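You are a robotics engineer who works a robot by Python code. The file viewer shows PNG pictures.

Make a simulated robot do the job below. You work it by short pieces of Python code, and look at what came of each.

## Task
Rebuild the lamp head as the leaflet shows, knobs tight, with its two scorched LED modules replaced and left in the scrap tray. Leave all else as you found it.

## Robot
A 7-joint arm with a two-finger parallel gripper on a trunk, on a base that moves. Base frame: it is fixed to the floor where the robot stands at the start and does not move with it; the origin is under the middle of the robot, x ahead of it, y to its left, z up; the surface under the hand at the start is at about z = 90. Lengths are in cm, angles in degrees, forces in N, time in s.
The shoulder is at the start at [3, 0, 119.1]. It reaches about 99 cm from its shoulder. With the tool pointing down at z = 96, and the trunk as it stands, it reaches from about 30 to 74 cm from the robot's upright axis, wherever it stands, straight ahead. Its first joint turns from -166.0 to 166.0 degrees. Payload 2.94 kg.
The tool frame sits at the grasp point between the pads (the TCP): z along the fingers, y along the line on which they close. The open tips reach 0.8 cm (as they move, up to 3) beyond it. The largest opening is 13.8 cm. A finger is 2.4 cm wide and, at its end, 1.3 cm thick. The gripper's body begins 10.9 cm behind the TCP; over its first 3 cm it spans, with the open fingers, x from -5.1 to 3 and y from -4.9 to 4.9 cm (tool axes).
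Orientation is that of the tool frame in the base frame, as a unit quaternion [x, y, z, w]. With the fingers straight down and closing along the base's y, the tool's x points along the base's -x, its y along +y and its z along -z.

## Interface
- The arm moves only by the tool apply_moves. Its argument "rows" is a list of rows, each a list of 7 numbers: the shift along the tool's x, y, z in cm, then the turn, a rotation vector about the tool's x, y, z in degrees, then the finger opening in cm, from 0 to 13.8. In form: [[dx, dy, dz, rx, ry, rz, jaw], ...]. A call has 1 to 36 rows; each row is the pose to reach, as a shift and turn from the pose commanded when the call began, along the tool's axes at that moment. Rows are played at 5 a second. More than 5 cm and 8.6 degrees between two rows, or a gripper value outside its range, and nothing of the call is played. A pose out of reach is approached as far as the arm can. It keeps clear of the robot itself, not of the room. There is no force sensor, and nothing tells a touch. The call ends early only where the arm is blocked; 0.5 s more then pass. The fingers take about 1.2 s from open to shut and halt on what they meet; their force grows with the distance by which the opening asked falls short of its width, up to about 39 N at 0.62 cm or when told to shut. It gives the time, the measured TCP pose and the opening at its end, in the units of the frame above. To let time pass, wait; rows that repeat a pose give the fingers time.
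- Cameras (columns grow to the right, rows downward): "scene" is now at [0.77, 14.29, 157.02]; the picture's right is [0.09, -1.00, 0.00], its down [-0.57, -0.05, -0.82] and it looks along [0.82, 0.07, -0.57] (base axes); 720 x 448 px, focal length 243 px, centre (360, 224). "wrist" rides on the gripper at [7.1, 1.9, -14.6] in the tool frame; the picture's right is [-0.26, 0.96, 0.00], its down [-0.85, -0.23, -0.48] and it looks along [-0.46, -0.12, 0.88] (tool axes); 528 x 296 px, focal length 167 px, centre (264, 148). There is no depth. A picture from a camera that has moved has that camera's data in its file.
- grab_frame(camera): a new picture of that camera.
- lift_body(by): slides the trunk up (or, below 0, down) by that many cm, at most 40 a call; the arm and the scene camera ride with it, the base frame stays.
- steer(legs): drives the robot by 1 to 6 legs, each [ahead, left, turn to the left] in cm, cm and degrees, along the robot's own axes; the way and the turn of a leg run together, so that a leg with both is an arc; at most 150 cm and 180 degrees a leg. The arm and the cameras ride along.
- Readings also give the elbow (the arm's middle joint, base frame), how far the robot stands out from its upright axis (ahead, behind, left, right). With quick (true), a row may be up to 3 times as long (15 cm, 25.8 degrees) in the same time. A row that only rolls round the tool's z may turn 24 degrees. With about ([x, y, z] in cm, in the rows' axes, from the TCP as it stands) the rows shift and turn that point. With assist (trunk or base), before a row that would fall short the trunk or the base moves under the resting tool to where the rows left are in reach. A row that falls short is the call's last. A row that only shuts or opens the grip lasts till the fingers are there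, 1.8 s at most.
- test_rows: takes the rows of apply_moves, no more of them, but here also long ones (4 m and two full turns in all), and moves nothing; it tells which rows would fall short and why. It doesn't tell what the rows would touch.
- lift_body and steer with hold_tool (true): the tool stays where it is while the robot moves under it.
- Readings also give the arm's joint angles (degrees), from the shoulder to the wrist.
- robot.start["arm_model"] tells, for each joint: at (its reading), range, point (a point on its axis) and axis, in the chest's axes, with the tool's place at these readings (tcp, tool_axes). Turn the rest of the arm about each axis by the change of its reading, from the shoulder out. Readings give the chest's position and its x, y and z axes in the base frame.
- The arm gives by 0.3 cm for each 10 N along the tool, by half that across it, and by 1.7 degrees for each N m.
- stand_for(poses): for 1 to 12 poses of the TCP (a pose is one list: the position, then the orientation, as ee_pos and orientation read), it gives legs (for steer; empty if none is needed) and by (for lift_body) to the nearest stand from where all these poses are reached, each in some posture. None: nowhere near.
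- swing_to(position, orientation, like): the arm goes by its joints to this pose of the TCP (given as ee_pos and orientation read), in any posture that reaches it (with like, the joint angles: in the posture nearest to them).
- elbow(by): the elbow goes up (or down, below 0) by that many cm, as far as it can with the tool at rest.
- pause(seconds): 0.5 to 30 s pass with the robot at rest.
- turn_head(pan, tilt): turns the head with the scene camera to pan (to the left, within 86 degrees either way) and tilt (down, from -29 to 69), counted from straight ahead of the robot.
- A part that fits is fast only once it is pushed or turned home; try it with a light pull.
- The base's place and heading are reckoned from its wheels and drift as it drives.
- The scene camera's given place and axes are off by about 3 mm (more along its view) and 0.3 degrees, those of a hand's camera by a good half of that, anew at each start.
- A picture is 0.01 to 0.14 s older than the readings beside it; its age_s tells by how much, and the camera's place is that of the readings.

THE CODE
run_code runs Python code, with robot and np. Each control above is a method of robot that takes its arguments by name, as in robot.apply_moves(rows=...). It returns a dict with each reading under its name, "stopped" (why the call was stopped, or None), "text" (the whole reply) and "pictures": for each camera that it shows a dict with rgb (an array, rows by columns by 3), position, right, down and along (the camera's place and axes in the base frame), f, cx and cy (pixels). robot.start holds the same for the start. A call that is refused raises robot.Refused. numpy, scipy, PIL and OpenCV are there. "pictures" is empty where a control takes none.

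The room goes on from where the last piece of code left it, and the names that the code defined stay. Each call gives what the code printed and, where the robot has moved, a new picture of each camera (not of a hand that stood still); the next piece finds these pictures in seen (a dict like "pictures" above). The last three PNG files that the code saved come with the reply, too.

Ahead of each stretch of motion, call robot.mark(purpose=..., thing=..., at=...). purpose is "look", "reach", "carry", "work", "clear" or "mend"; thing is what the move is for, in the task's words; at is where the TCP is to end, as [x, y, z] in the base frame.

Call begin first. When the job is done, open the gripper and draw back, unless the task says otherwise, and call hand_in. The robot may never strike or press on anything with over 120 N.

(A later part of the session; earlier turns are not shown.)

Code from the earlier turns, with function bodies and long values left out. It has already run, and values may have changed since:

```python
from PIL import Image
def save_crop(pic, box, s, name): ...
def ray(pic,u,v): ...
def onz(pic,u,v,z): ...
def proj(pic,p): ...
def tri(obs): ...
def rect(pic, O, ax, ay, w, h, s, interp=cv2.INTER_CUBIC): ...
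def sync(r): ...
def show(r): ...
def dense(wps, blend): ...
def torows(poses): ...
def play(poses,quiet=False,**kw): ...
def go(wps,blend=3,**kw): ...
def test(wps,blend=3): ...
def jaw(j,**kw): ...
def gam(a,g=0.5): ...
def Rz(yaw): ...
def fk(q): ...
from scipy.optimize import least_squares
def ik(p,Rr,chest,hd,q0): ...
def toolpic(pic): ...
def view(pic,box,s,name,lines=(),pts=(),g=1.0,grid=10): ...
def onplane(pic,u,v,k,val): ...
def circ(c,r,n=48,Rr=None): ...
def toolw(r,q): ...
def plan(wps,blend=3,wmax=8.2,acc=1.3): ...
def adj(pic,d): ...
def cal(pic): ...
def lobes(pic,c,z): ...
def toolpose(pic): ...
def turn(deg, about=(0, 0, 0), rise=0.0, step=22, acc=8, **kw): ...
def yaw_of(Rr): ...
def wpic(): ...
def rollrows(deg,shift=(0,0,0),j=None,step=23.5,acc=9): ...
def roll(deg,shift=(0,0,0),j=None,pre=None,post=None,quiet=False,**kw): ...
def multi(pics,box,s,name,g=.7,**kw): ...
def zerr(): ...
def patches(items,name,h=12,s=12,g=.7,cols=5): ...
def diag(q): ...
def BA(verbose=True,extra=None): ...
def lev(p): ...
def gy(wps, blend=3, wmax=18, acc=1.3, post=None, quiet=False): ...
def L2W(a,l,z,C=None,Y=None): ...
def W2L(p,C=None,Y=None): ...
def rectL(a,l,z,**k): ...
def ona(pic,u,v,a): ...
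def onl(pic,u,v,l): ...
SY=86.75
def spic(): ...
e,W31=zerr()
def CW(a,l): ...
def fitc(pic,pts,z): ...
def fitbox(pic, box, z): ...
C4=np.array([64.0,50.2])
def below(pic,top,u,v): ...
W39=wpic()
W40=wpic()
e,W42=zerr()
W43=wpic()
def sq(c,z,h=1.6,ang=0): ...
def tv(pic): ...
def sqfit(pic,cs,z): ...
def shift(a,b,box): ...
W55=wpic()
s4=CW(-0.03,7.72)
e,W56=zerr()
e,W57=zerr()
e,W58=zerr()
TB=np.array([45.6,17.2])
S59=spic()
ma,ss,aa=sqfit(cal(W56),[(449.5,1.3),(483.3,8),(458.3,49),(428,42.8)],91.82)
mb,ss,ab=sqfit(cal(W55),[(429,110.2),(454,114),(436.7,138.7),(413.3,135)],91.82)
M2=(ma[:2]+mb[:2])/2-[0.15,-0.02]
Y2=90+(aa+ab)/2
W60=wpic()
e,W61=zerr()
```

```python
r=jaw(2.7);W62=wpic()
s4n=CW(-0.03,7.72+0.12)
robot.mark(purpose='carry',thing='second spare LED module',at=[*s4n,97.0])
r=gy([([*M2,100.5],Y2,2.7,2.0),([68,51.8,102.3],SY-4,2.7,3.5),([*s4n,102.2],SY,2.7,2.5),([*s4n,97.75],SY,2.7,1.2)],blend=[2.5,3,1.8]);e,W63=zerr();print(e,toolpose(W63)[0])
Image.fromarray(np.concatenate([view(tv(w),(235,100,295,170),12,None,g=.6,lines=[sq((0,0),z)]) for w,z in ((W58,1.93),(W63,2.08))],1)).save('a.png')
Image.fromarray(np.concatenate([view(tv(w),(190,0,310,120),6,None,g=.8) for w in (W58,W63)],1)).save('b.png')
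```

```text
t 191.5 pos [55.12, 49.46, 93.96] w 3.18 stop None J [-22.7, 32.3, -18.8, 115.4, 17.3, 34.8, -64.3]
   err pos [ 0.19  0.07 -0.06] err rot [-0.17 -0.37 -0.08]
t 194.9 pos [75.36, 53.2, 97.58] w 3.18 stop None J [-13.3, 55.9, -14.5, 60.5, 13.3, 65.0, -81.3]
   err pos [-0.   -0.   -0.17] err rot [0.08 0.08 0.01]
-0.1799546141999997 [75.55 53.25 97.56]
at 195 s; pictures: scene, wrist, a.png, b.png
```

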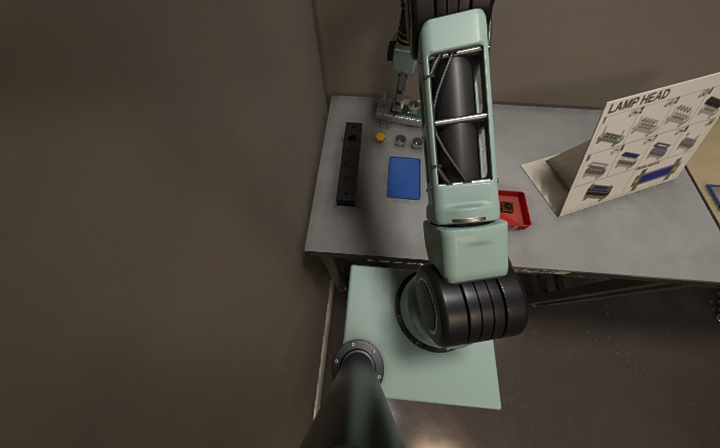

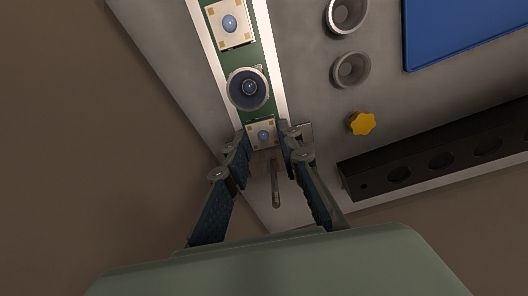

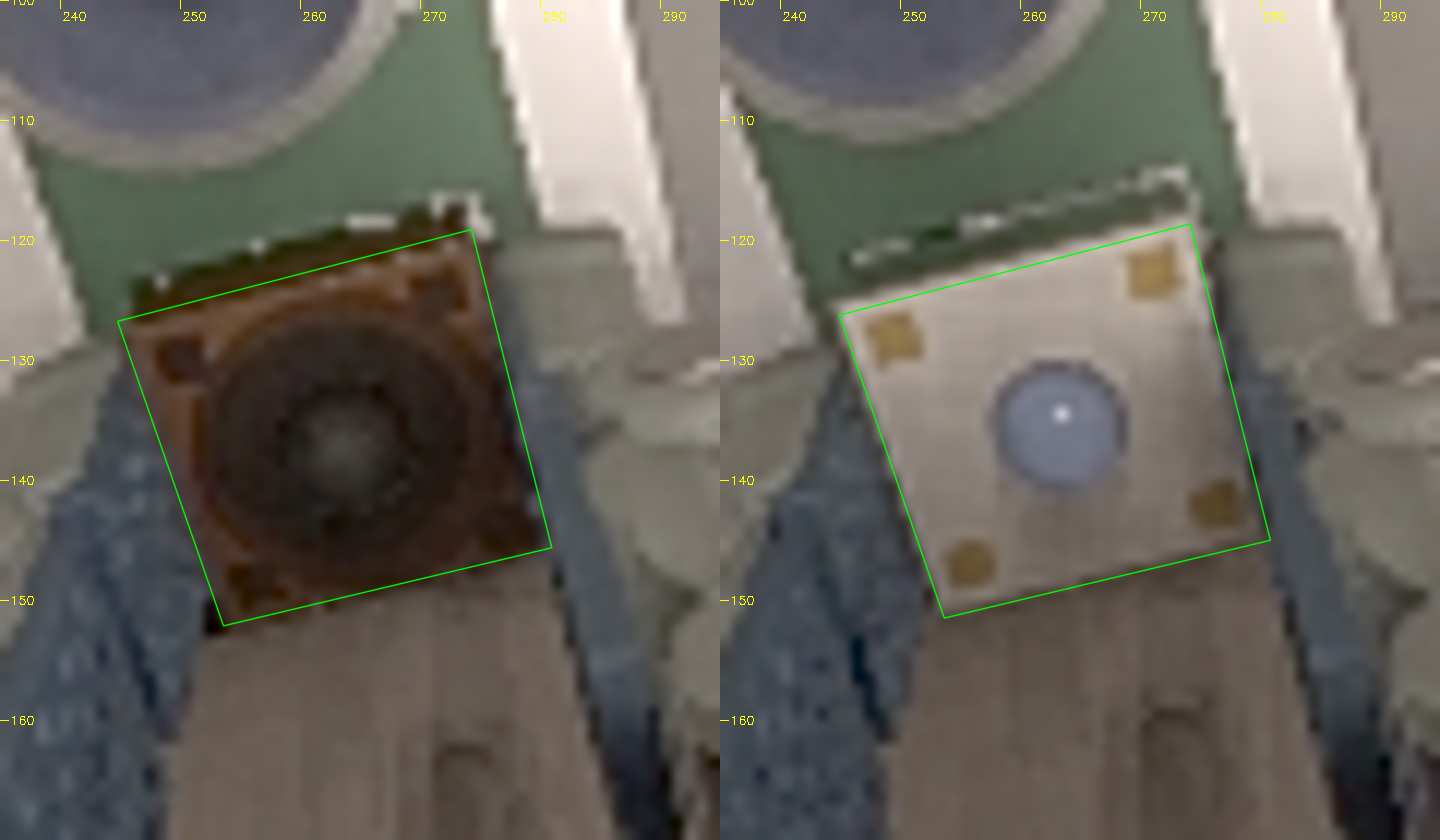

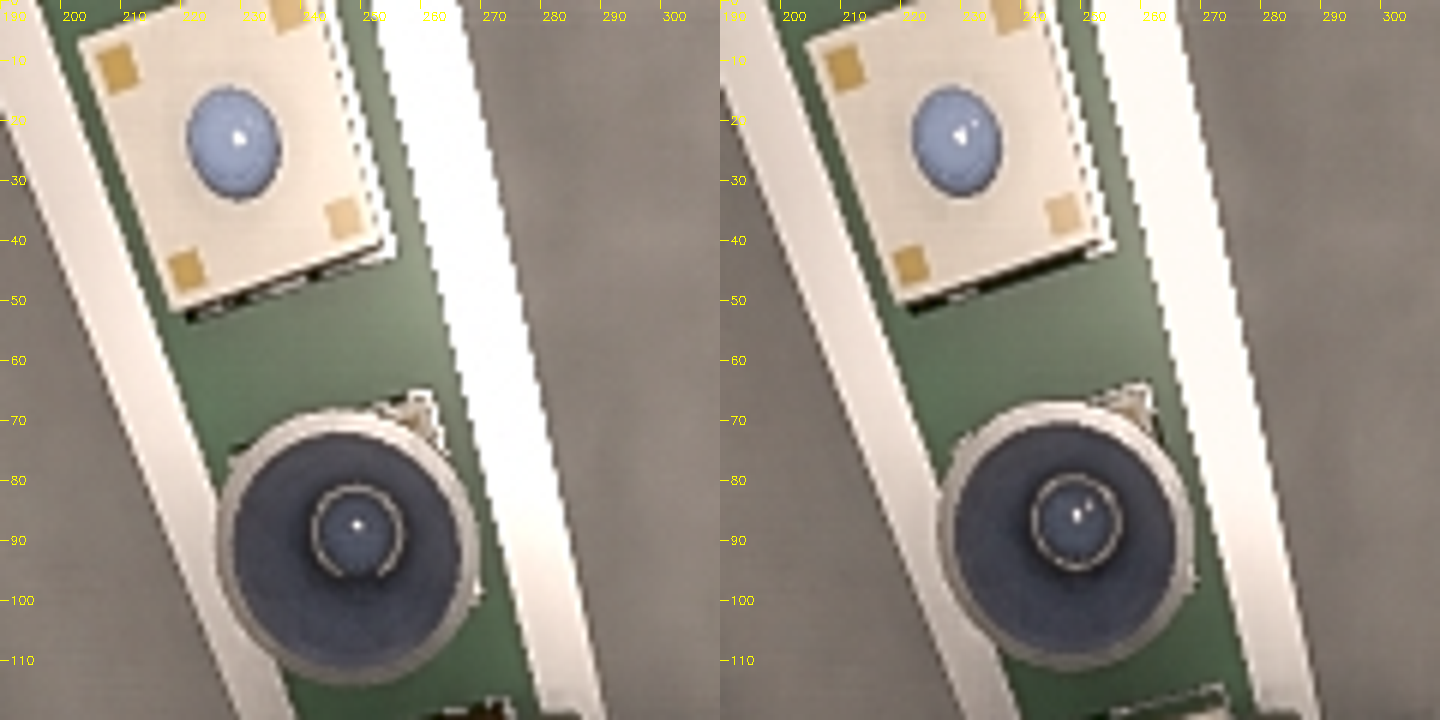

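```python
robot.mark(purpose='work',thing='second spare LED module: press home',at=[*s4n,96.9])
r=gy([([*s4n,96.45],SY,2.7,.3)]);e,W64=zerr();print(e,toolpose(W64)[0])
Image.fromarray(np.concatenate([view(tv(w),(235,100,295,170),12,None,g=.6,lines=[sq((0,0),z)]) for w,z in ((W57,1.93),(W64,2.08))],1)).save('a.png')
print([shift(W57,W64,b) for b in [(270,195,286,220),(348,110,385,142),(228,70,268,112),(215,10,245,40)]])
print([shift(W63,W64,b) for b in [(248,122,278,148)]])
```

```text
t 196.0 pos [75.42, 53.22, 96.78] w 3.18 stop None J [-13.3, 56.4, -14.3, 60.9, 13.3, 63.8, -81.3]
   err pos [0.06 0.02 0.33] err rot [ 0.15 -0.33  0.01]
0.3336239114500046 [75.54 53.25 96.79]
[array([-0.97, -1.08,  0.99]), array([-0.31, -0.78,  1.  ]), array([-0.82, -1.87,  0.98]), array([-0.65, -2.34,  0.99])]
[array([0.03, 0.07, 0.99])]
at 196 s; pictures: scene, wrist, a.png
```

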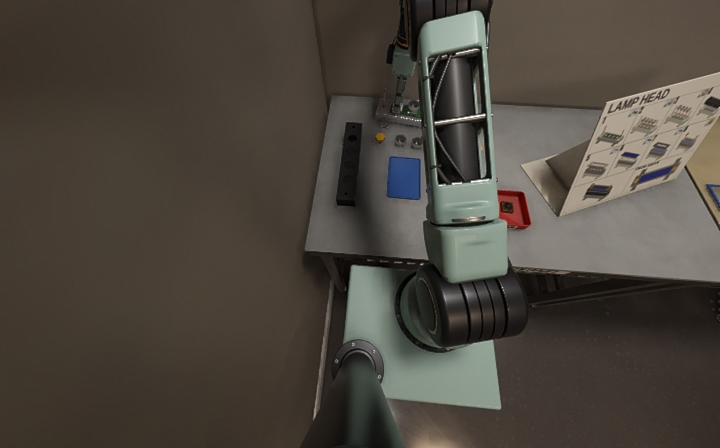

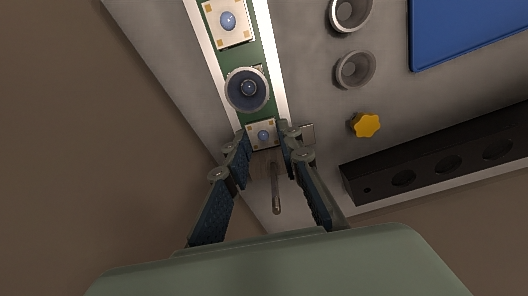

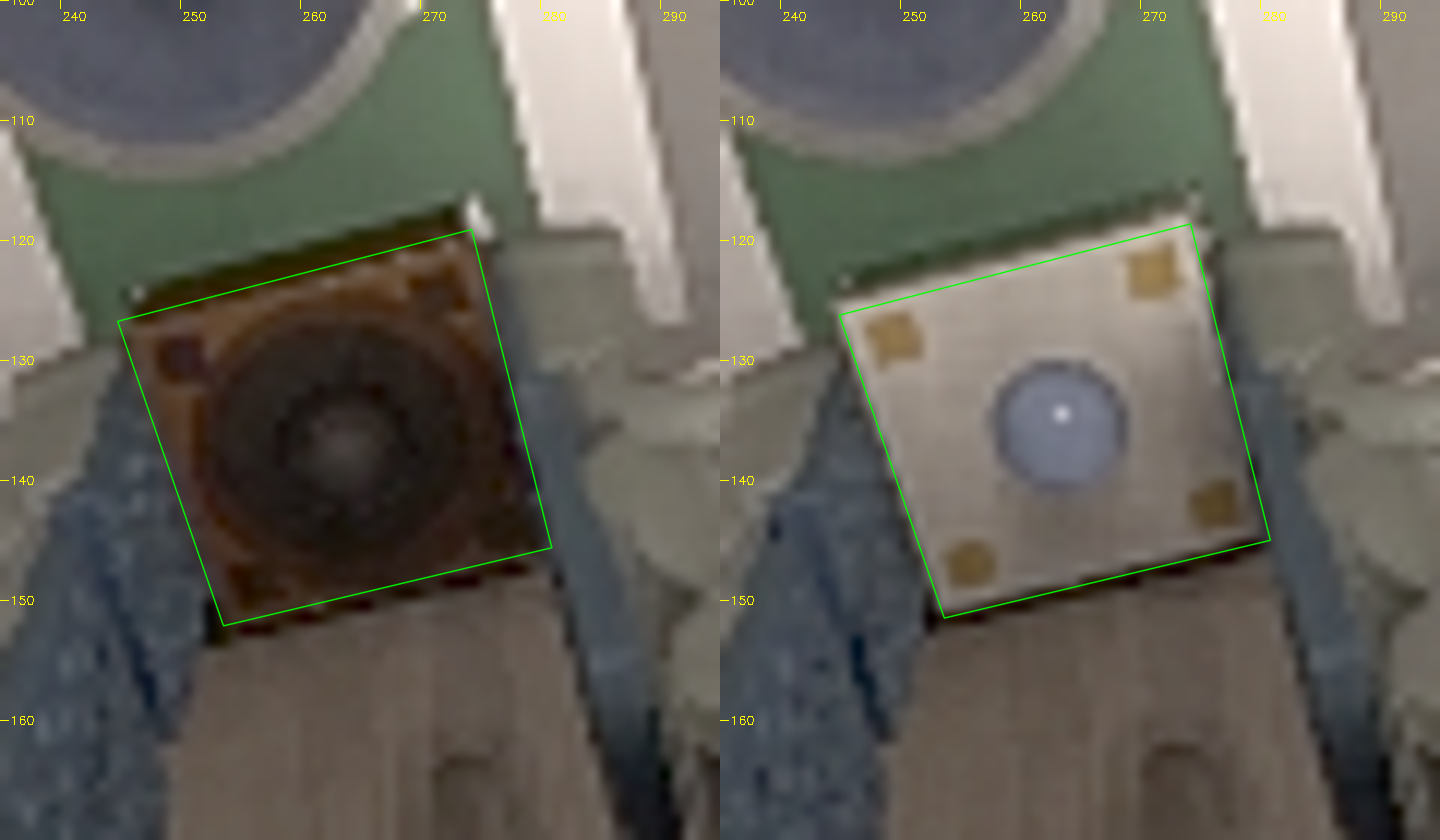

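```python
robot.mark(purpose='clear',thing='second spare LED module',at=[*s4n,101])
r=gy([([*s4n,96.92],SY,2.7,.5)],post=4.3,quiet=True);W65=wpic()
robot.mark(purpose='reach',thing='left reflector cup',at=[*C4,93.8])
r=gy([([*s4n,101.5],SY,4.4,1.6),([*C4,100.5],SY,5.0,2.8),([*C4,93.8],SY,5.0,1.3)],blend=[1.5,2.5]);e,W66=zerr();print(e)
multi([W39,W66],(235,100,295,170),10,'a.png',g=.6)
view(cal(W66),(0,0,220,230),6.5,'b.png',g=.7)
print(shift(W39,W66,(246,120,282,158)))
```

```text
t 200.1 pos [64.07, 50.17, 93.79] w 4.87 stop None J [-15.5, 41.8, -13.8, 95.6, 13.5, 43.9, -85.3]
   err pos [ 0.07 -0.03 -0.01] err rot [ 0.15 -0.33 -0.07]
0.05370744294999952
[ 3.59 10.    0.73]
at 200 s; pictures: scene, wrist, a.png, b.png
```

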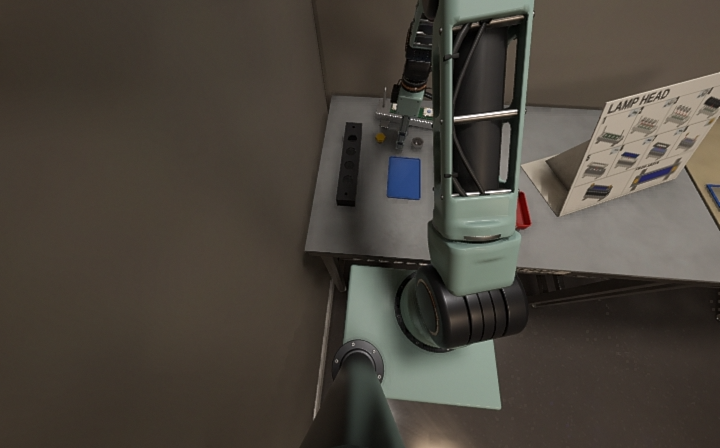

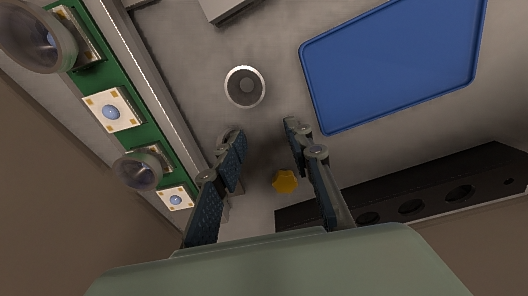

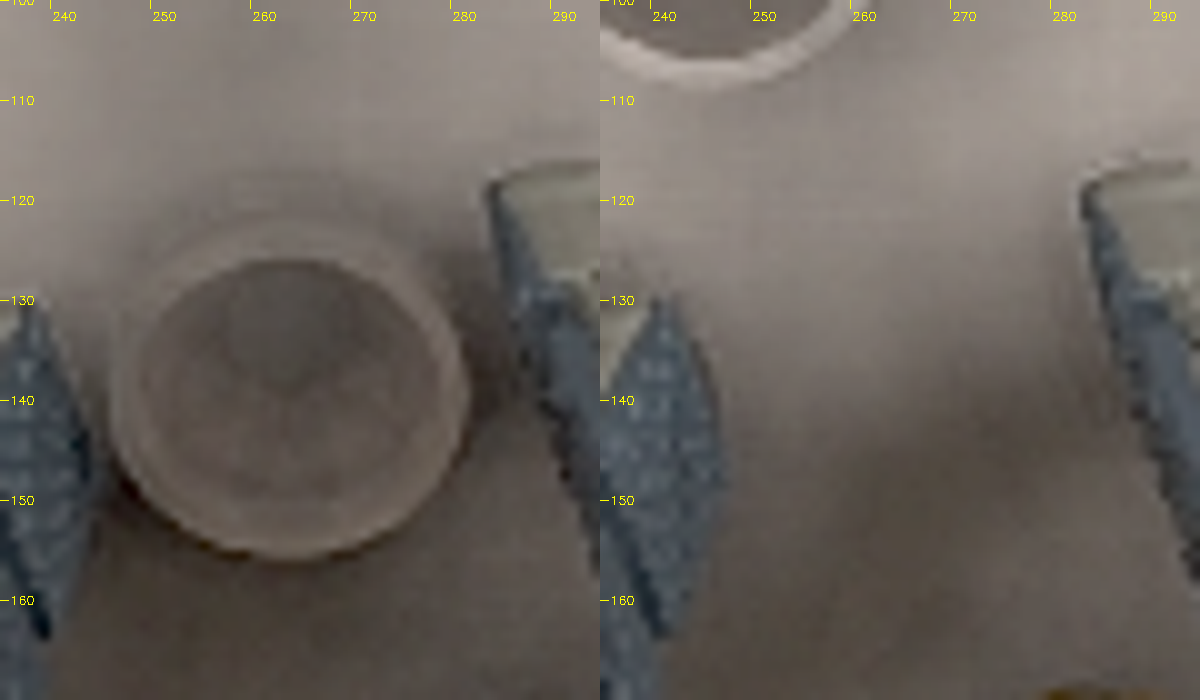

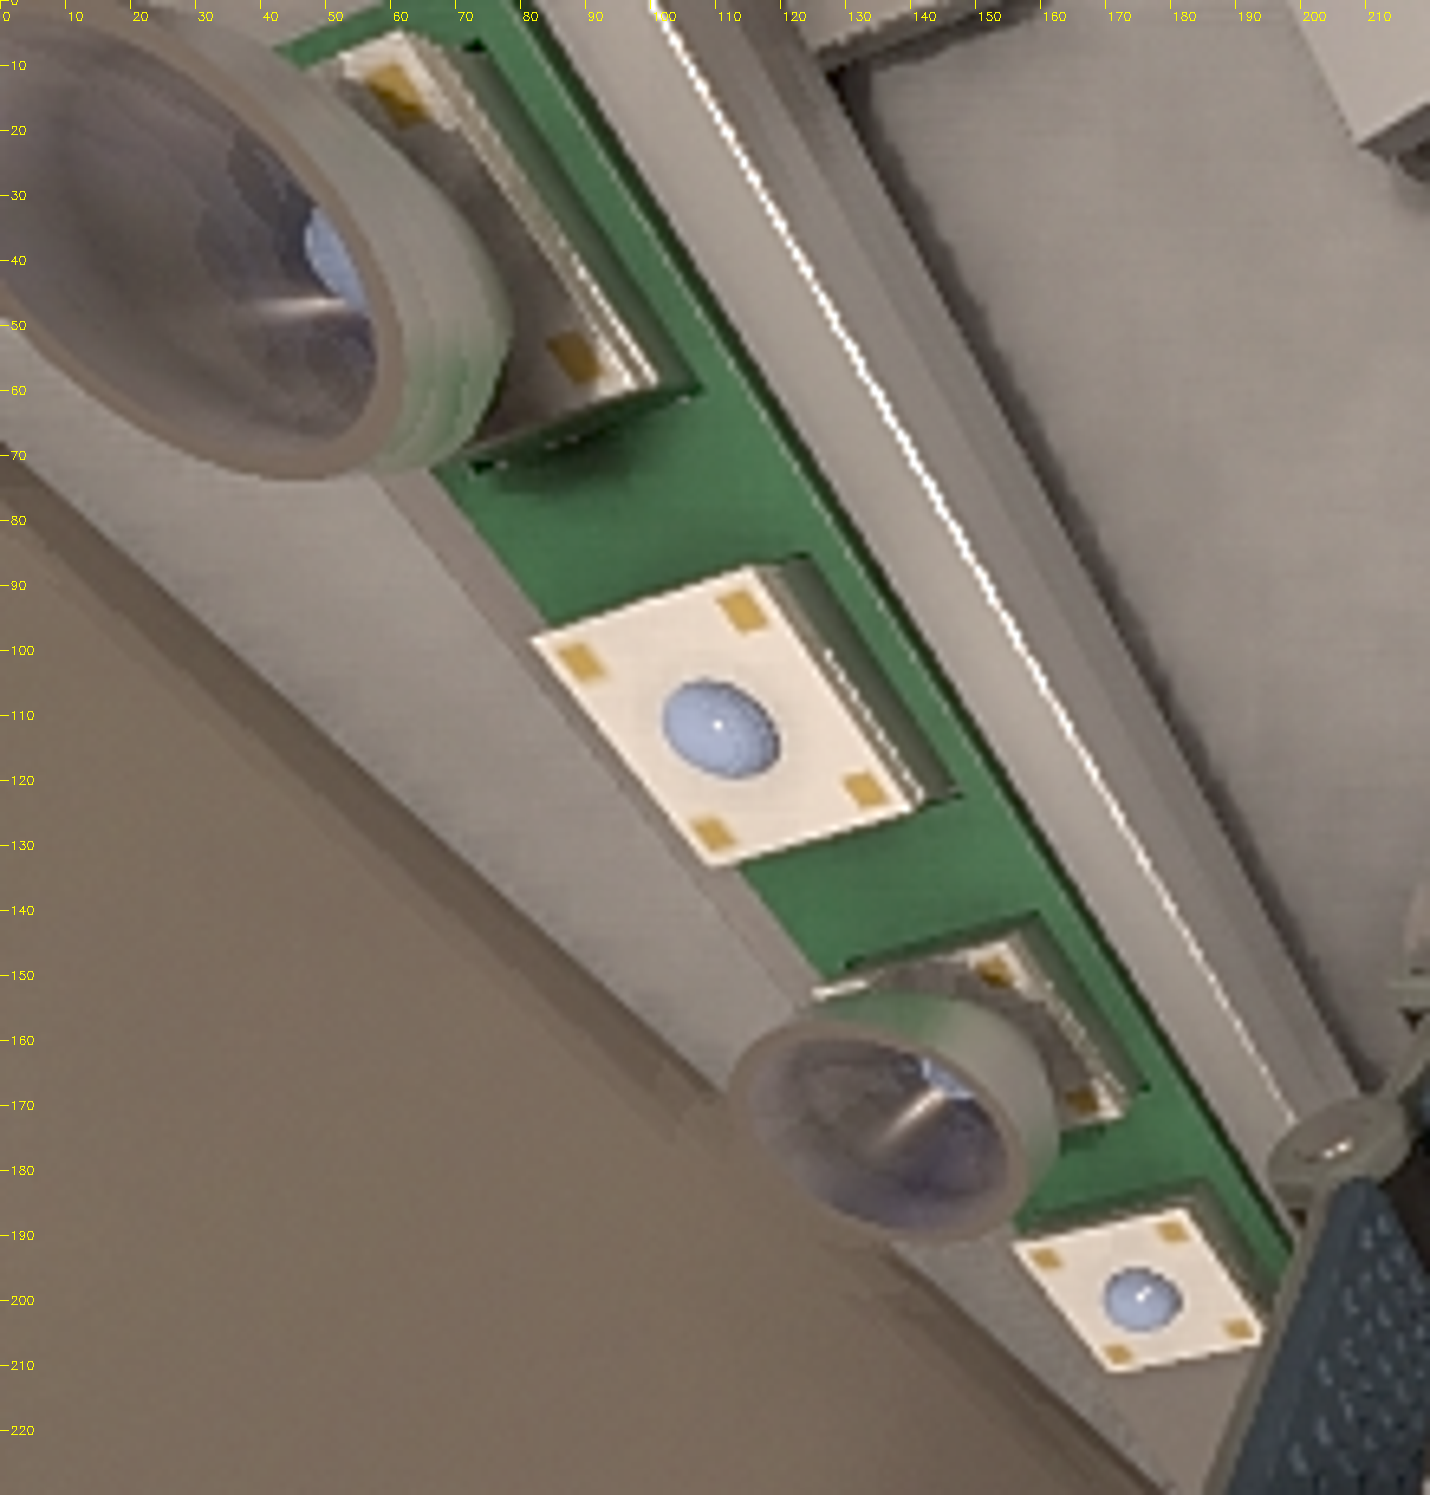

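```python
S66=spic()
for n,w,u,v in [('W40',W40,350,146),('W56',W56,354,71),('W64',W64,355,69.5),('W65',W65,355,69.5)]: print(n,onz(cal(w),u,v,92.4))
print(onz(cal(W66),245,86,92.4))
view(cal(W66),(180,100,290,240),9,'a.png',g=.6)
Image.fromarray(np.concatenate([view(cal(s),(370,95,440,170),10,None,g=.6) for s in (S59,S66)],1)).save('b.png')
Image.fromarray(W65['rgb']).resize((1056,592),Image.BICUBIC).save('c.png')
```

```text
W40 [64.73 49.62 92.4 ]
W56 [64.75 50.19 92.4 ]
W64 [64.57 50.12 92.4 ]
W65 [64.55 50.08 92.4 ]
[64.13 44.55 92.4 ]
at 200 s; pictures: a.png, b.png, c.png
```

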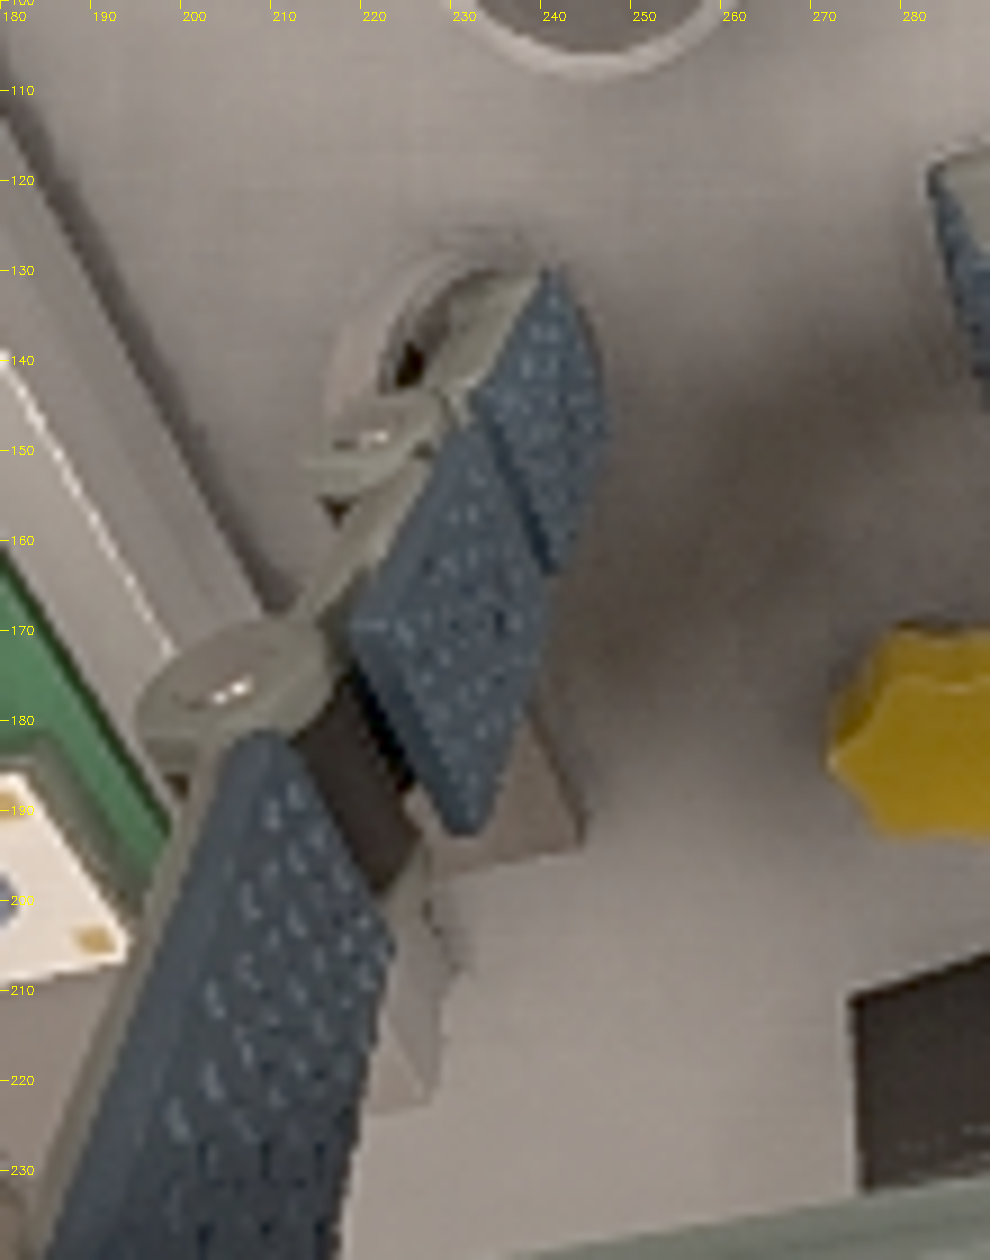

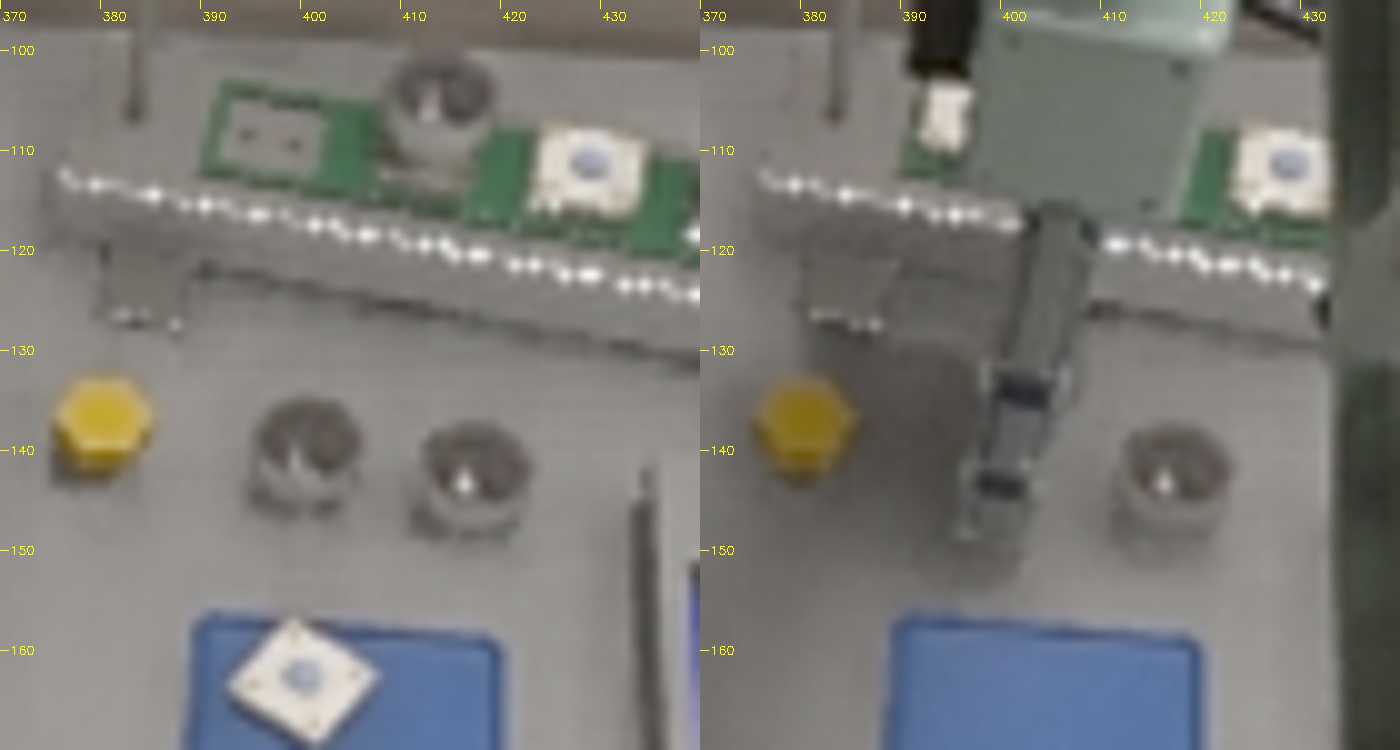

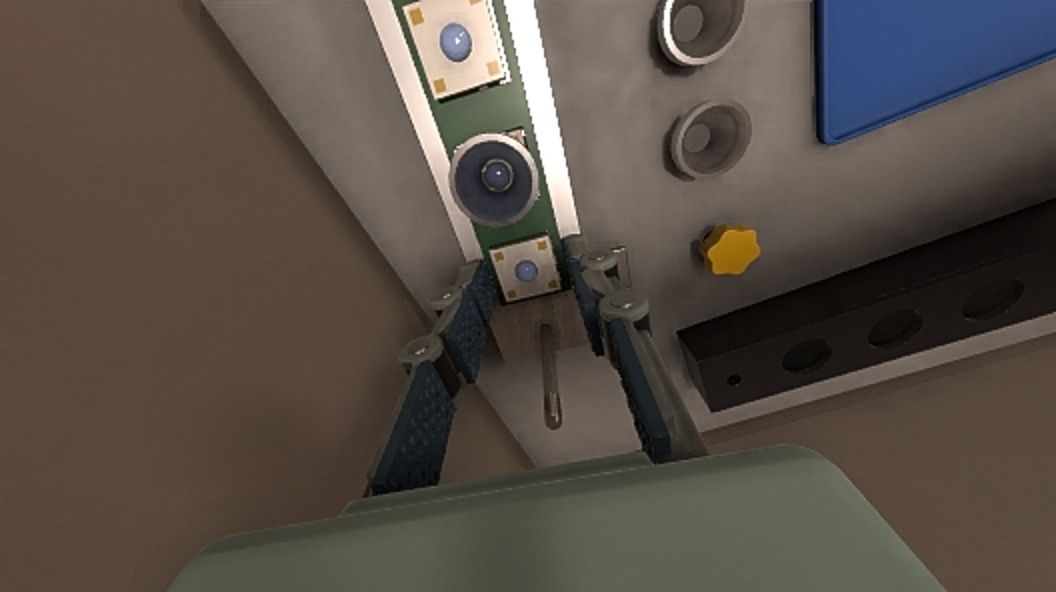

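```python
ims=[]
for w in (W40,W42,W43,W56,W61,W65):
    Q=cal(w);c=np.array([64.15,50.2,92.35]);u,v=proj(Q,c);u=int(u);v=int(v)
    ims.append(view(Q,(u-30,v-30,u+30,v+30),8,None,g=.6,lines=[circ(c,1.88),circ([64.15,50.2,90.25],.77)]))
Image.fromarray(np.concatenate([np.concatenate(ims[:3],1),np.concatenate(ims[3:],1)],0)).save('a.png')
Q=cal(W66)
a=W66['rgb'][115:175,205:260].astype(float);a=(a-a.min())/(np.percentile(a,99)-a.min());
Image.fromarray((a.clip(0,1)**.8*255).astype(np.uint8)).resize((55*18,60*18),Image.BICUBIC).save('b.png')
view(Q,(205,115,260,175),18,'c.png',g=.6,lines=[circ([67.3,50.1,92.35],1.88)])
```

```text
at 200 s; pictures: a.png, b.png, c.png
```

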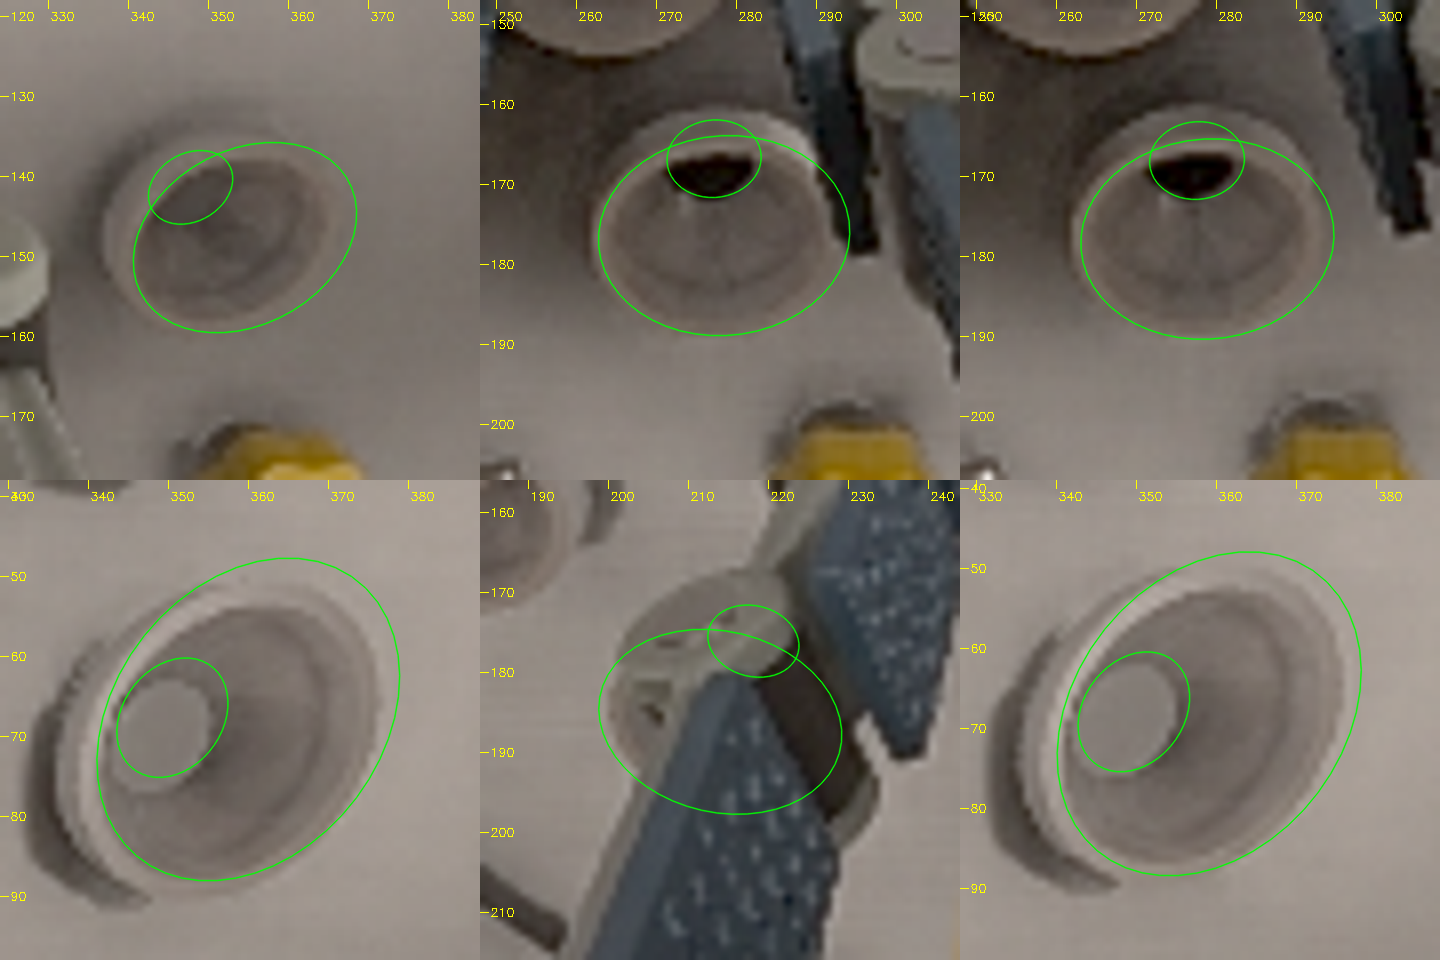

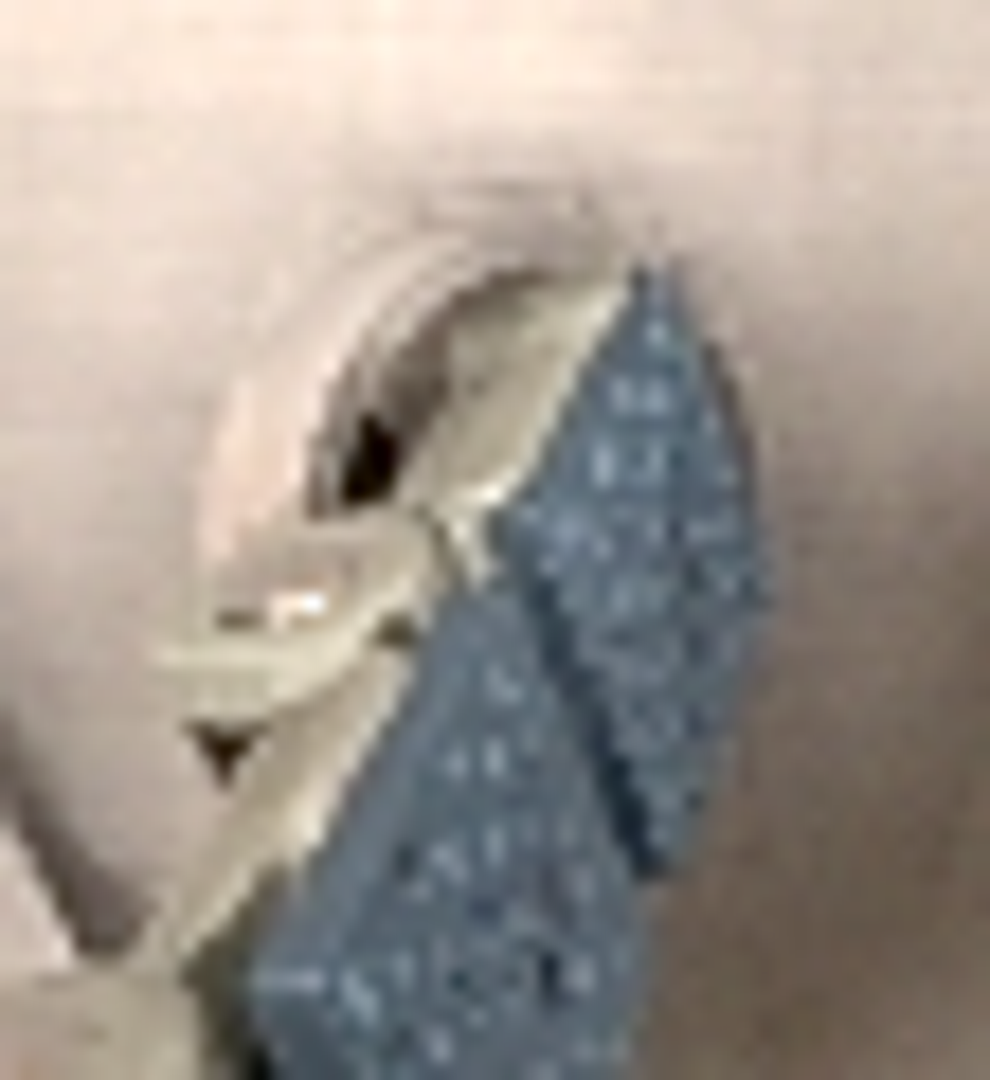

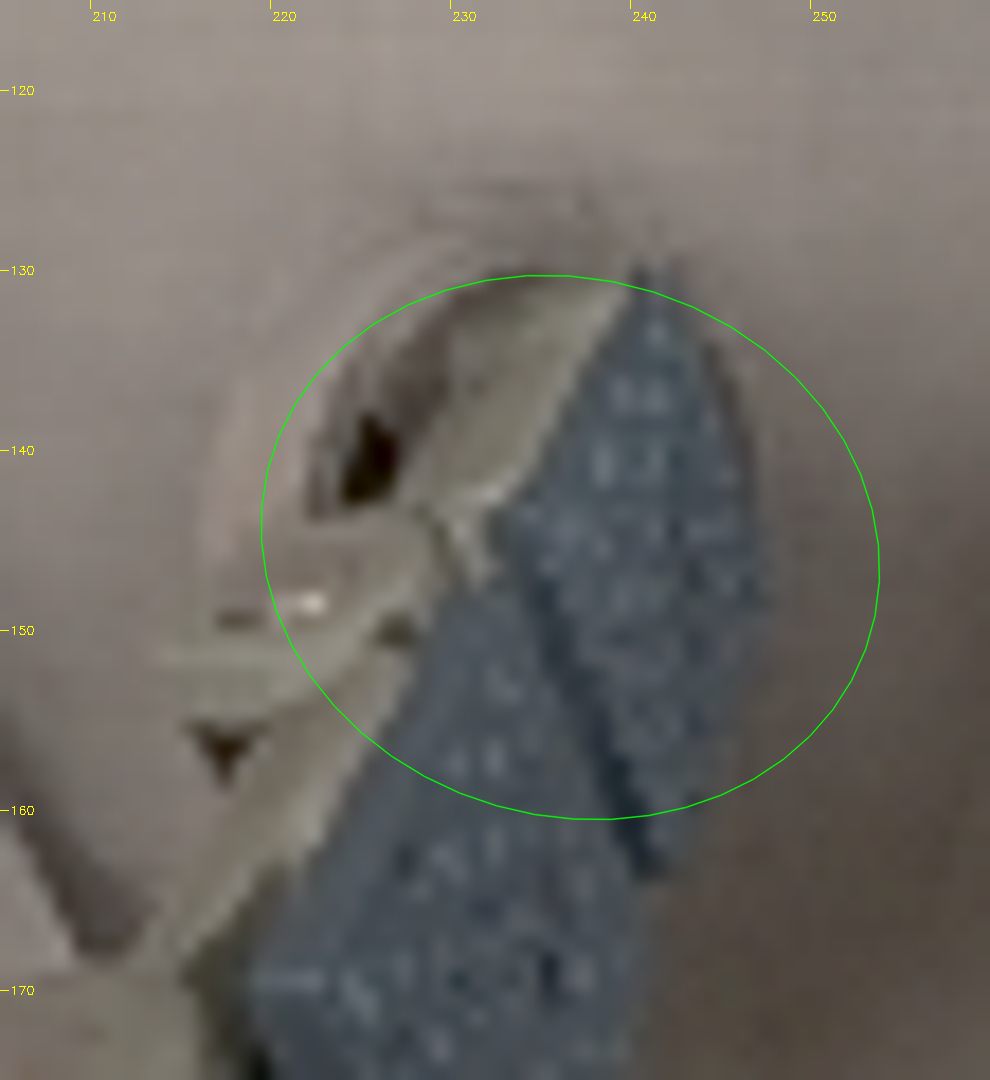

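```python
robot.mark(purpose='mend',thing='left reflector cup',at=[*C4,97])
r=gy([([*C4,95.3],SY,5.0,.35),([*C4,97.2],SY,5.0,.9)],blend=0);e,W67=zerr();S67=spic()
view(cal(W67),(190,90,300,190),12,'a.png',g=.6)
view(cal(S67),(370,95,440,170),12,'b.png',g=.6)
```

```text
t 201.9 pos [64.05, 50.1, 96.99] w 4.87 stop None J [-17.0, 38.6, -15.8, 95.2, 13.5, 47.8, -85.3]
   err pos [ 0.05 -0.1  -0.21] err rot [ 0.16 -0.17 -0.07]
at 202 s; pictures: scene, wrist, a.png, b.png
```

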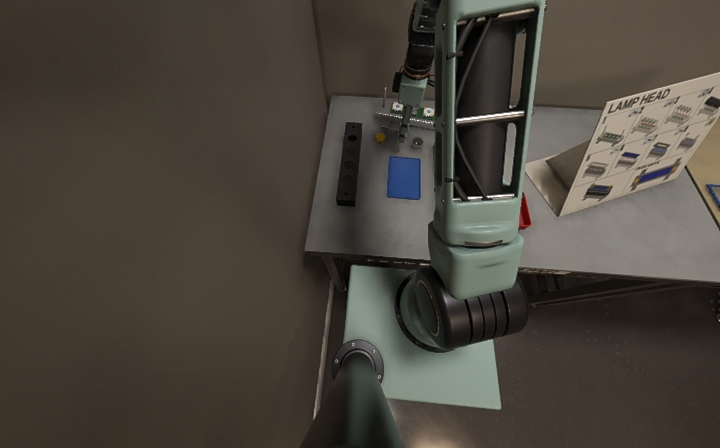

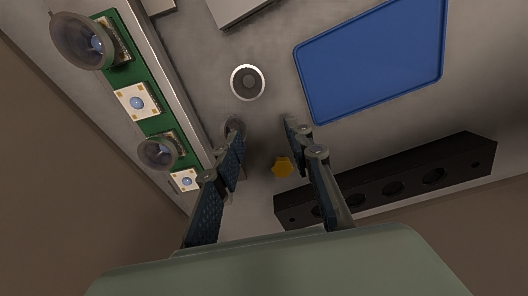

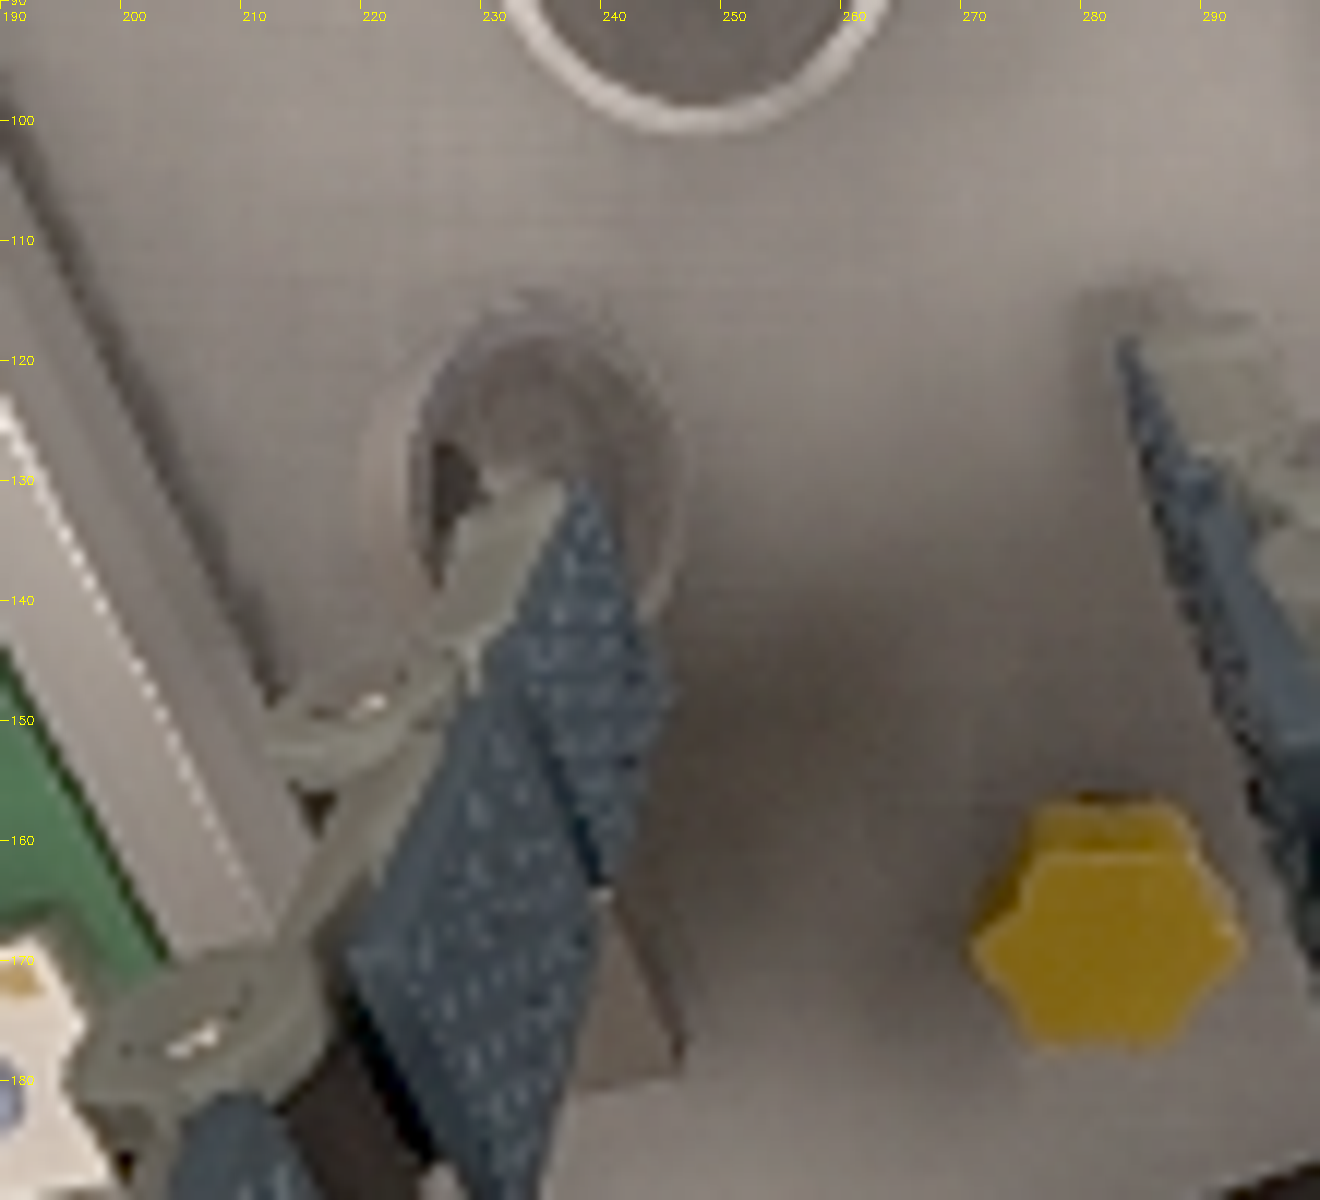

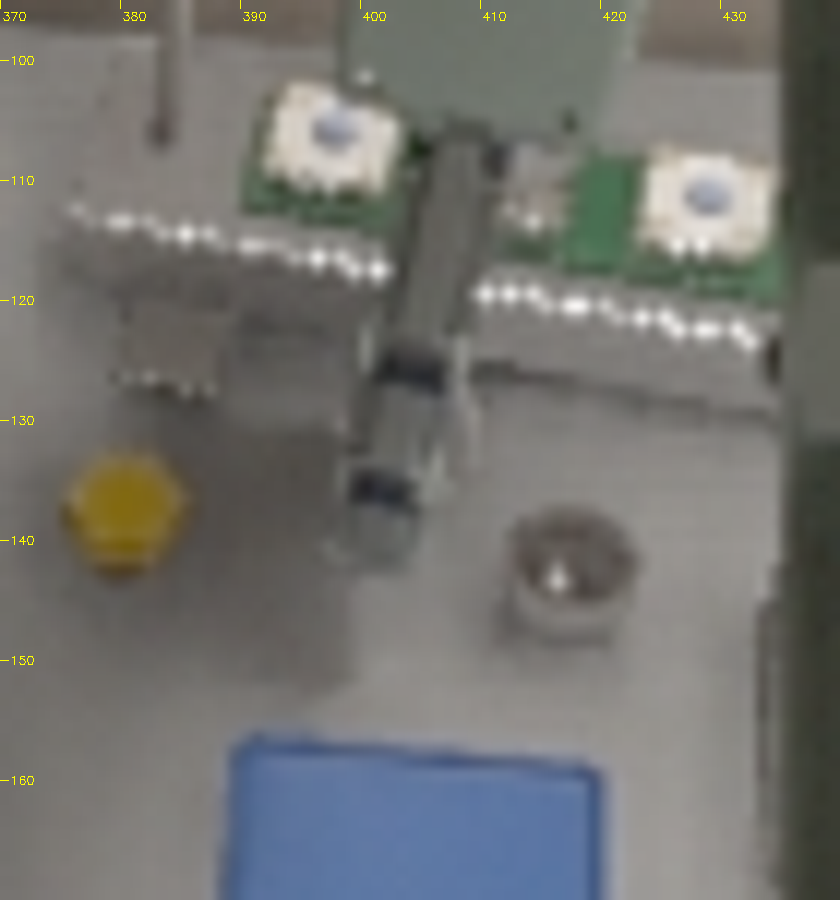

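```python
def axis(th,ph): th,ph=np.radians([th,ph]);return np.array([np.sin(th)*np.cos(ph),np.sin(th)*np.sin(ph),np.cos(th)])
def ring(c,n,r,N=120):
    u=np.cross(n,[0,0,1.]) if abs(n[2])<.999 else np.array([1.,0,0]);u/=np.linalg.norm(u);v=np.cross(n,u);a=np.linspace(0,2*np.pi,N+1)
    return c+r*(np.cos(a)[:,None]*u+np.sin(a)[:,None]*v)
def dist2(q,P2):
    A=q[:-1];D=q[1:]-A;out=[]
    for p in P2:
        t=np.clip(((p-A)*D).sum(1)/(D*D).sum(1),0,1);d=A+t[:,None]*D-p;i=np.argmin((d*d).sum(1));out.append(np.cross(D[i],d[i])/np.linalg.norm(D[i]))
    return np.array(out)
Q=cal(W67)
rim=np.array([(223.7,130),(225,123),(229,118),(235,116),(241,119),(245.5,124),(247.3,131),(246,138),(244,141.5),(224.7,137)])
HB=0.8
def fitcup(Q,rim,x0):
    def f(x):
        n=axis(x[3],x[4]);low=x[2]-HB*n[2]-1.88*np.sin(np.radians(x[3]))
        return np.r_[dist2(proj(Q,ring(x[:3],n,1.88)),rim)/.4,(low-90.25)/.1]
    s=least_squares(f,x0);print(s.x,np.sqrt(np.diag(np.linalg.inv(s.jac.T@s.jac))),s.fun);return s.x
x=fitcup(Q,rim,[67.5,50,92.2,55,180]);n=axis(x[3],x[4])
def cupl(c,n): return [ring(c,n,1.88),(ring(c-HB*n,n,1.88),(255,0,255)),(ring(c-2.1*n,n,1.0),(0,255,255))]
view(Q,(205,100,265,160),16,'a.png',g=.6,lines=cupl(x[:3],n))
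Q2=cal(W66);view(Q2,(0,0,130,100),10,'b.png',g=.6,lines=cupl(L2W(0,-7.72,96.95),np.array([0,0,1.])))
view(cal(W31),(0,0,10,10),1,None)
view(cal(S59),(385,125,430,155),24,'c.png',g=.6,lines=cupl(np.array([64.2,44.6,92.35]),np.array([0,0,1.])))
```

```text
[ 67.6   49.71  92.23  54.33 182.73] [0.04 0.04 0.1  1.48 2.03] [ 0.39 -0.16  0.02 -0.23  1.12 -0.47 -0.72  0.13  0.63 -0.06 -0.13]
at 202 s; pictures: a.png, b.png, c.png
```

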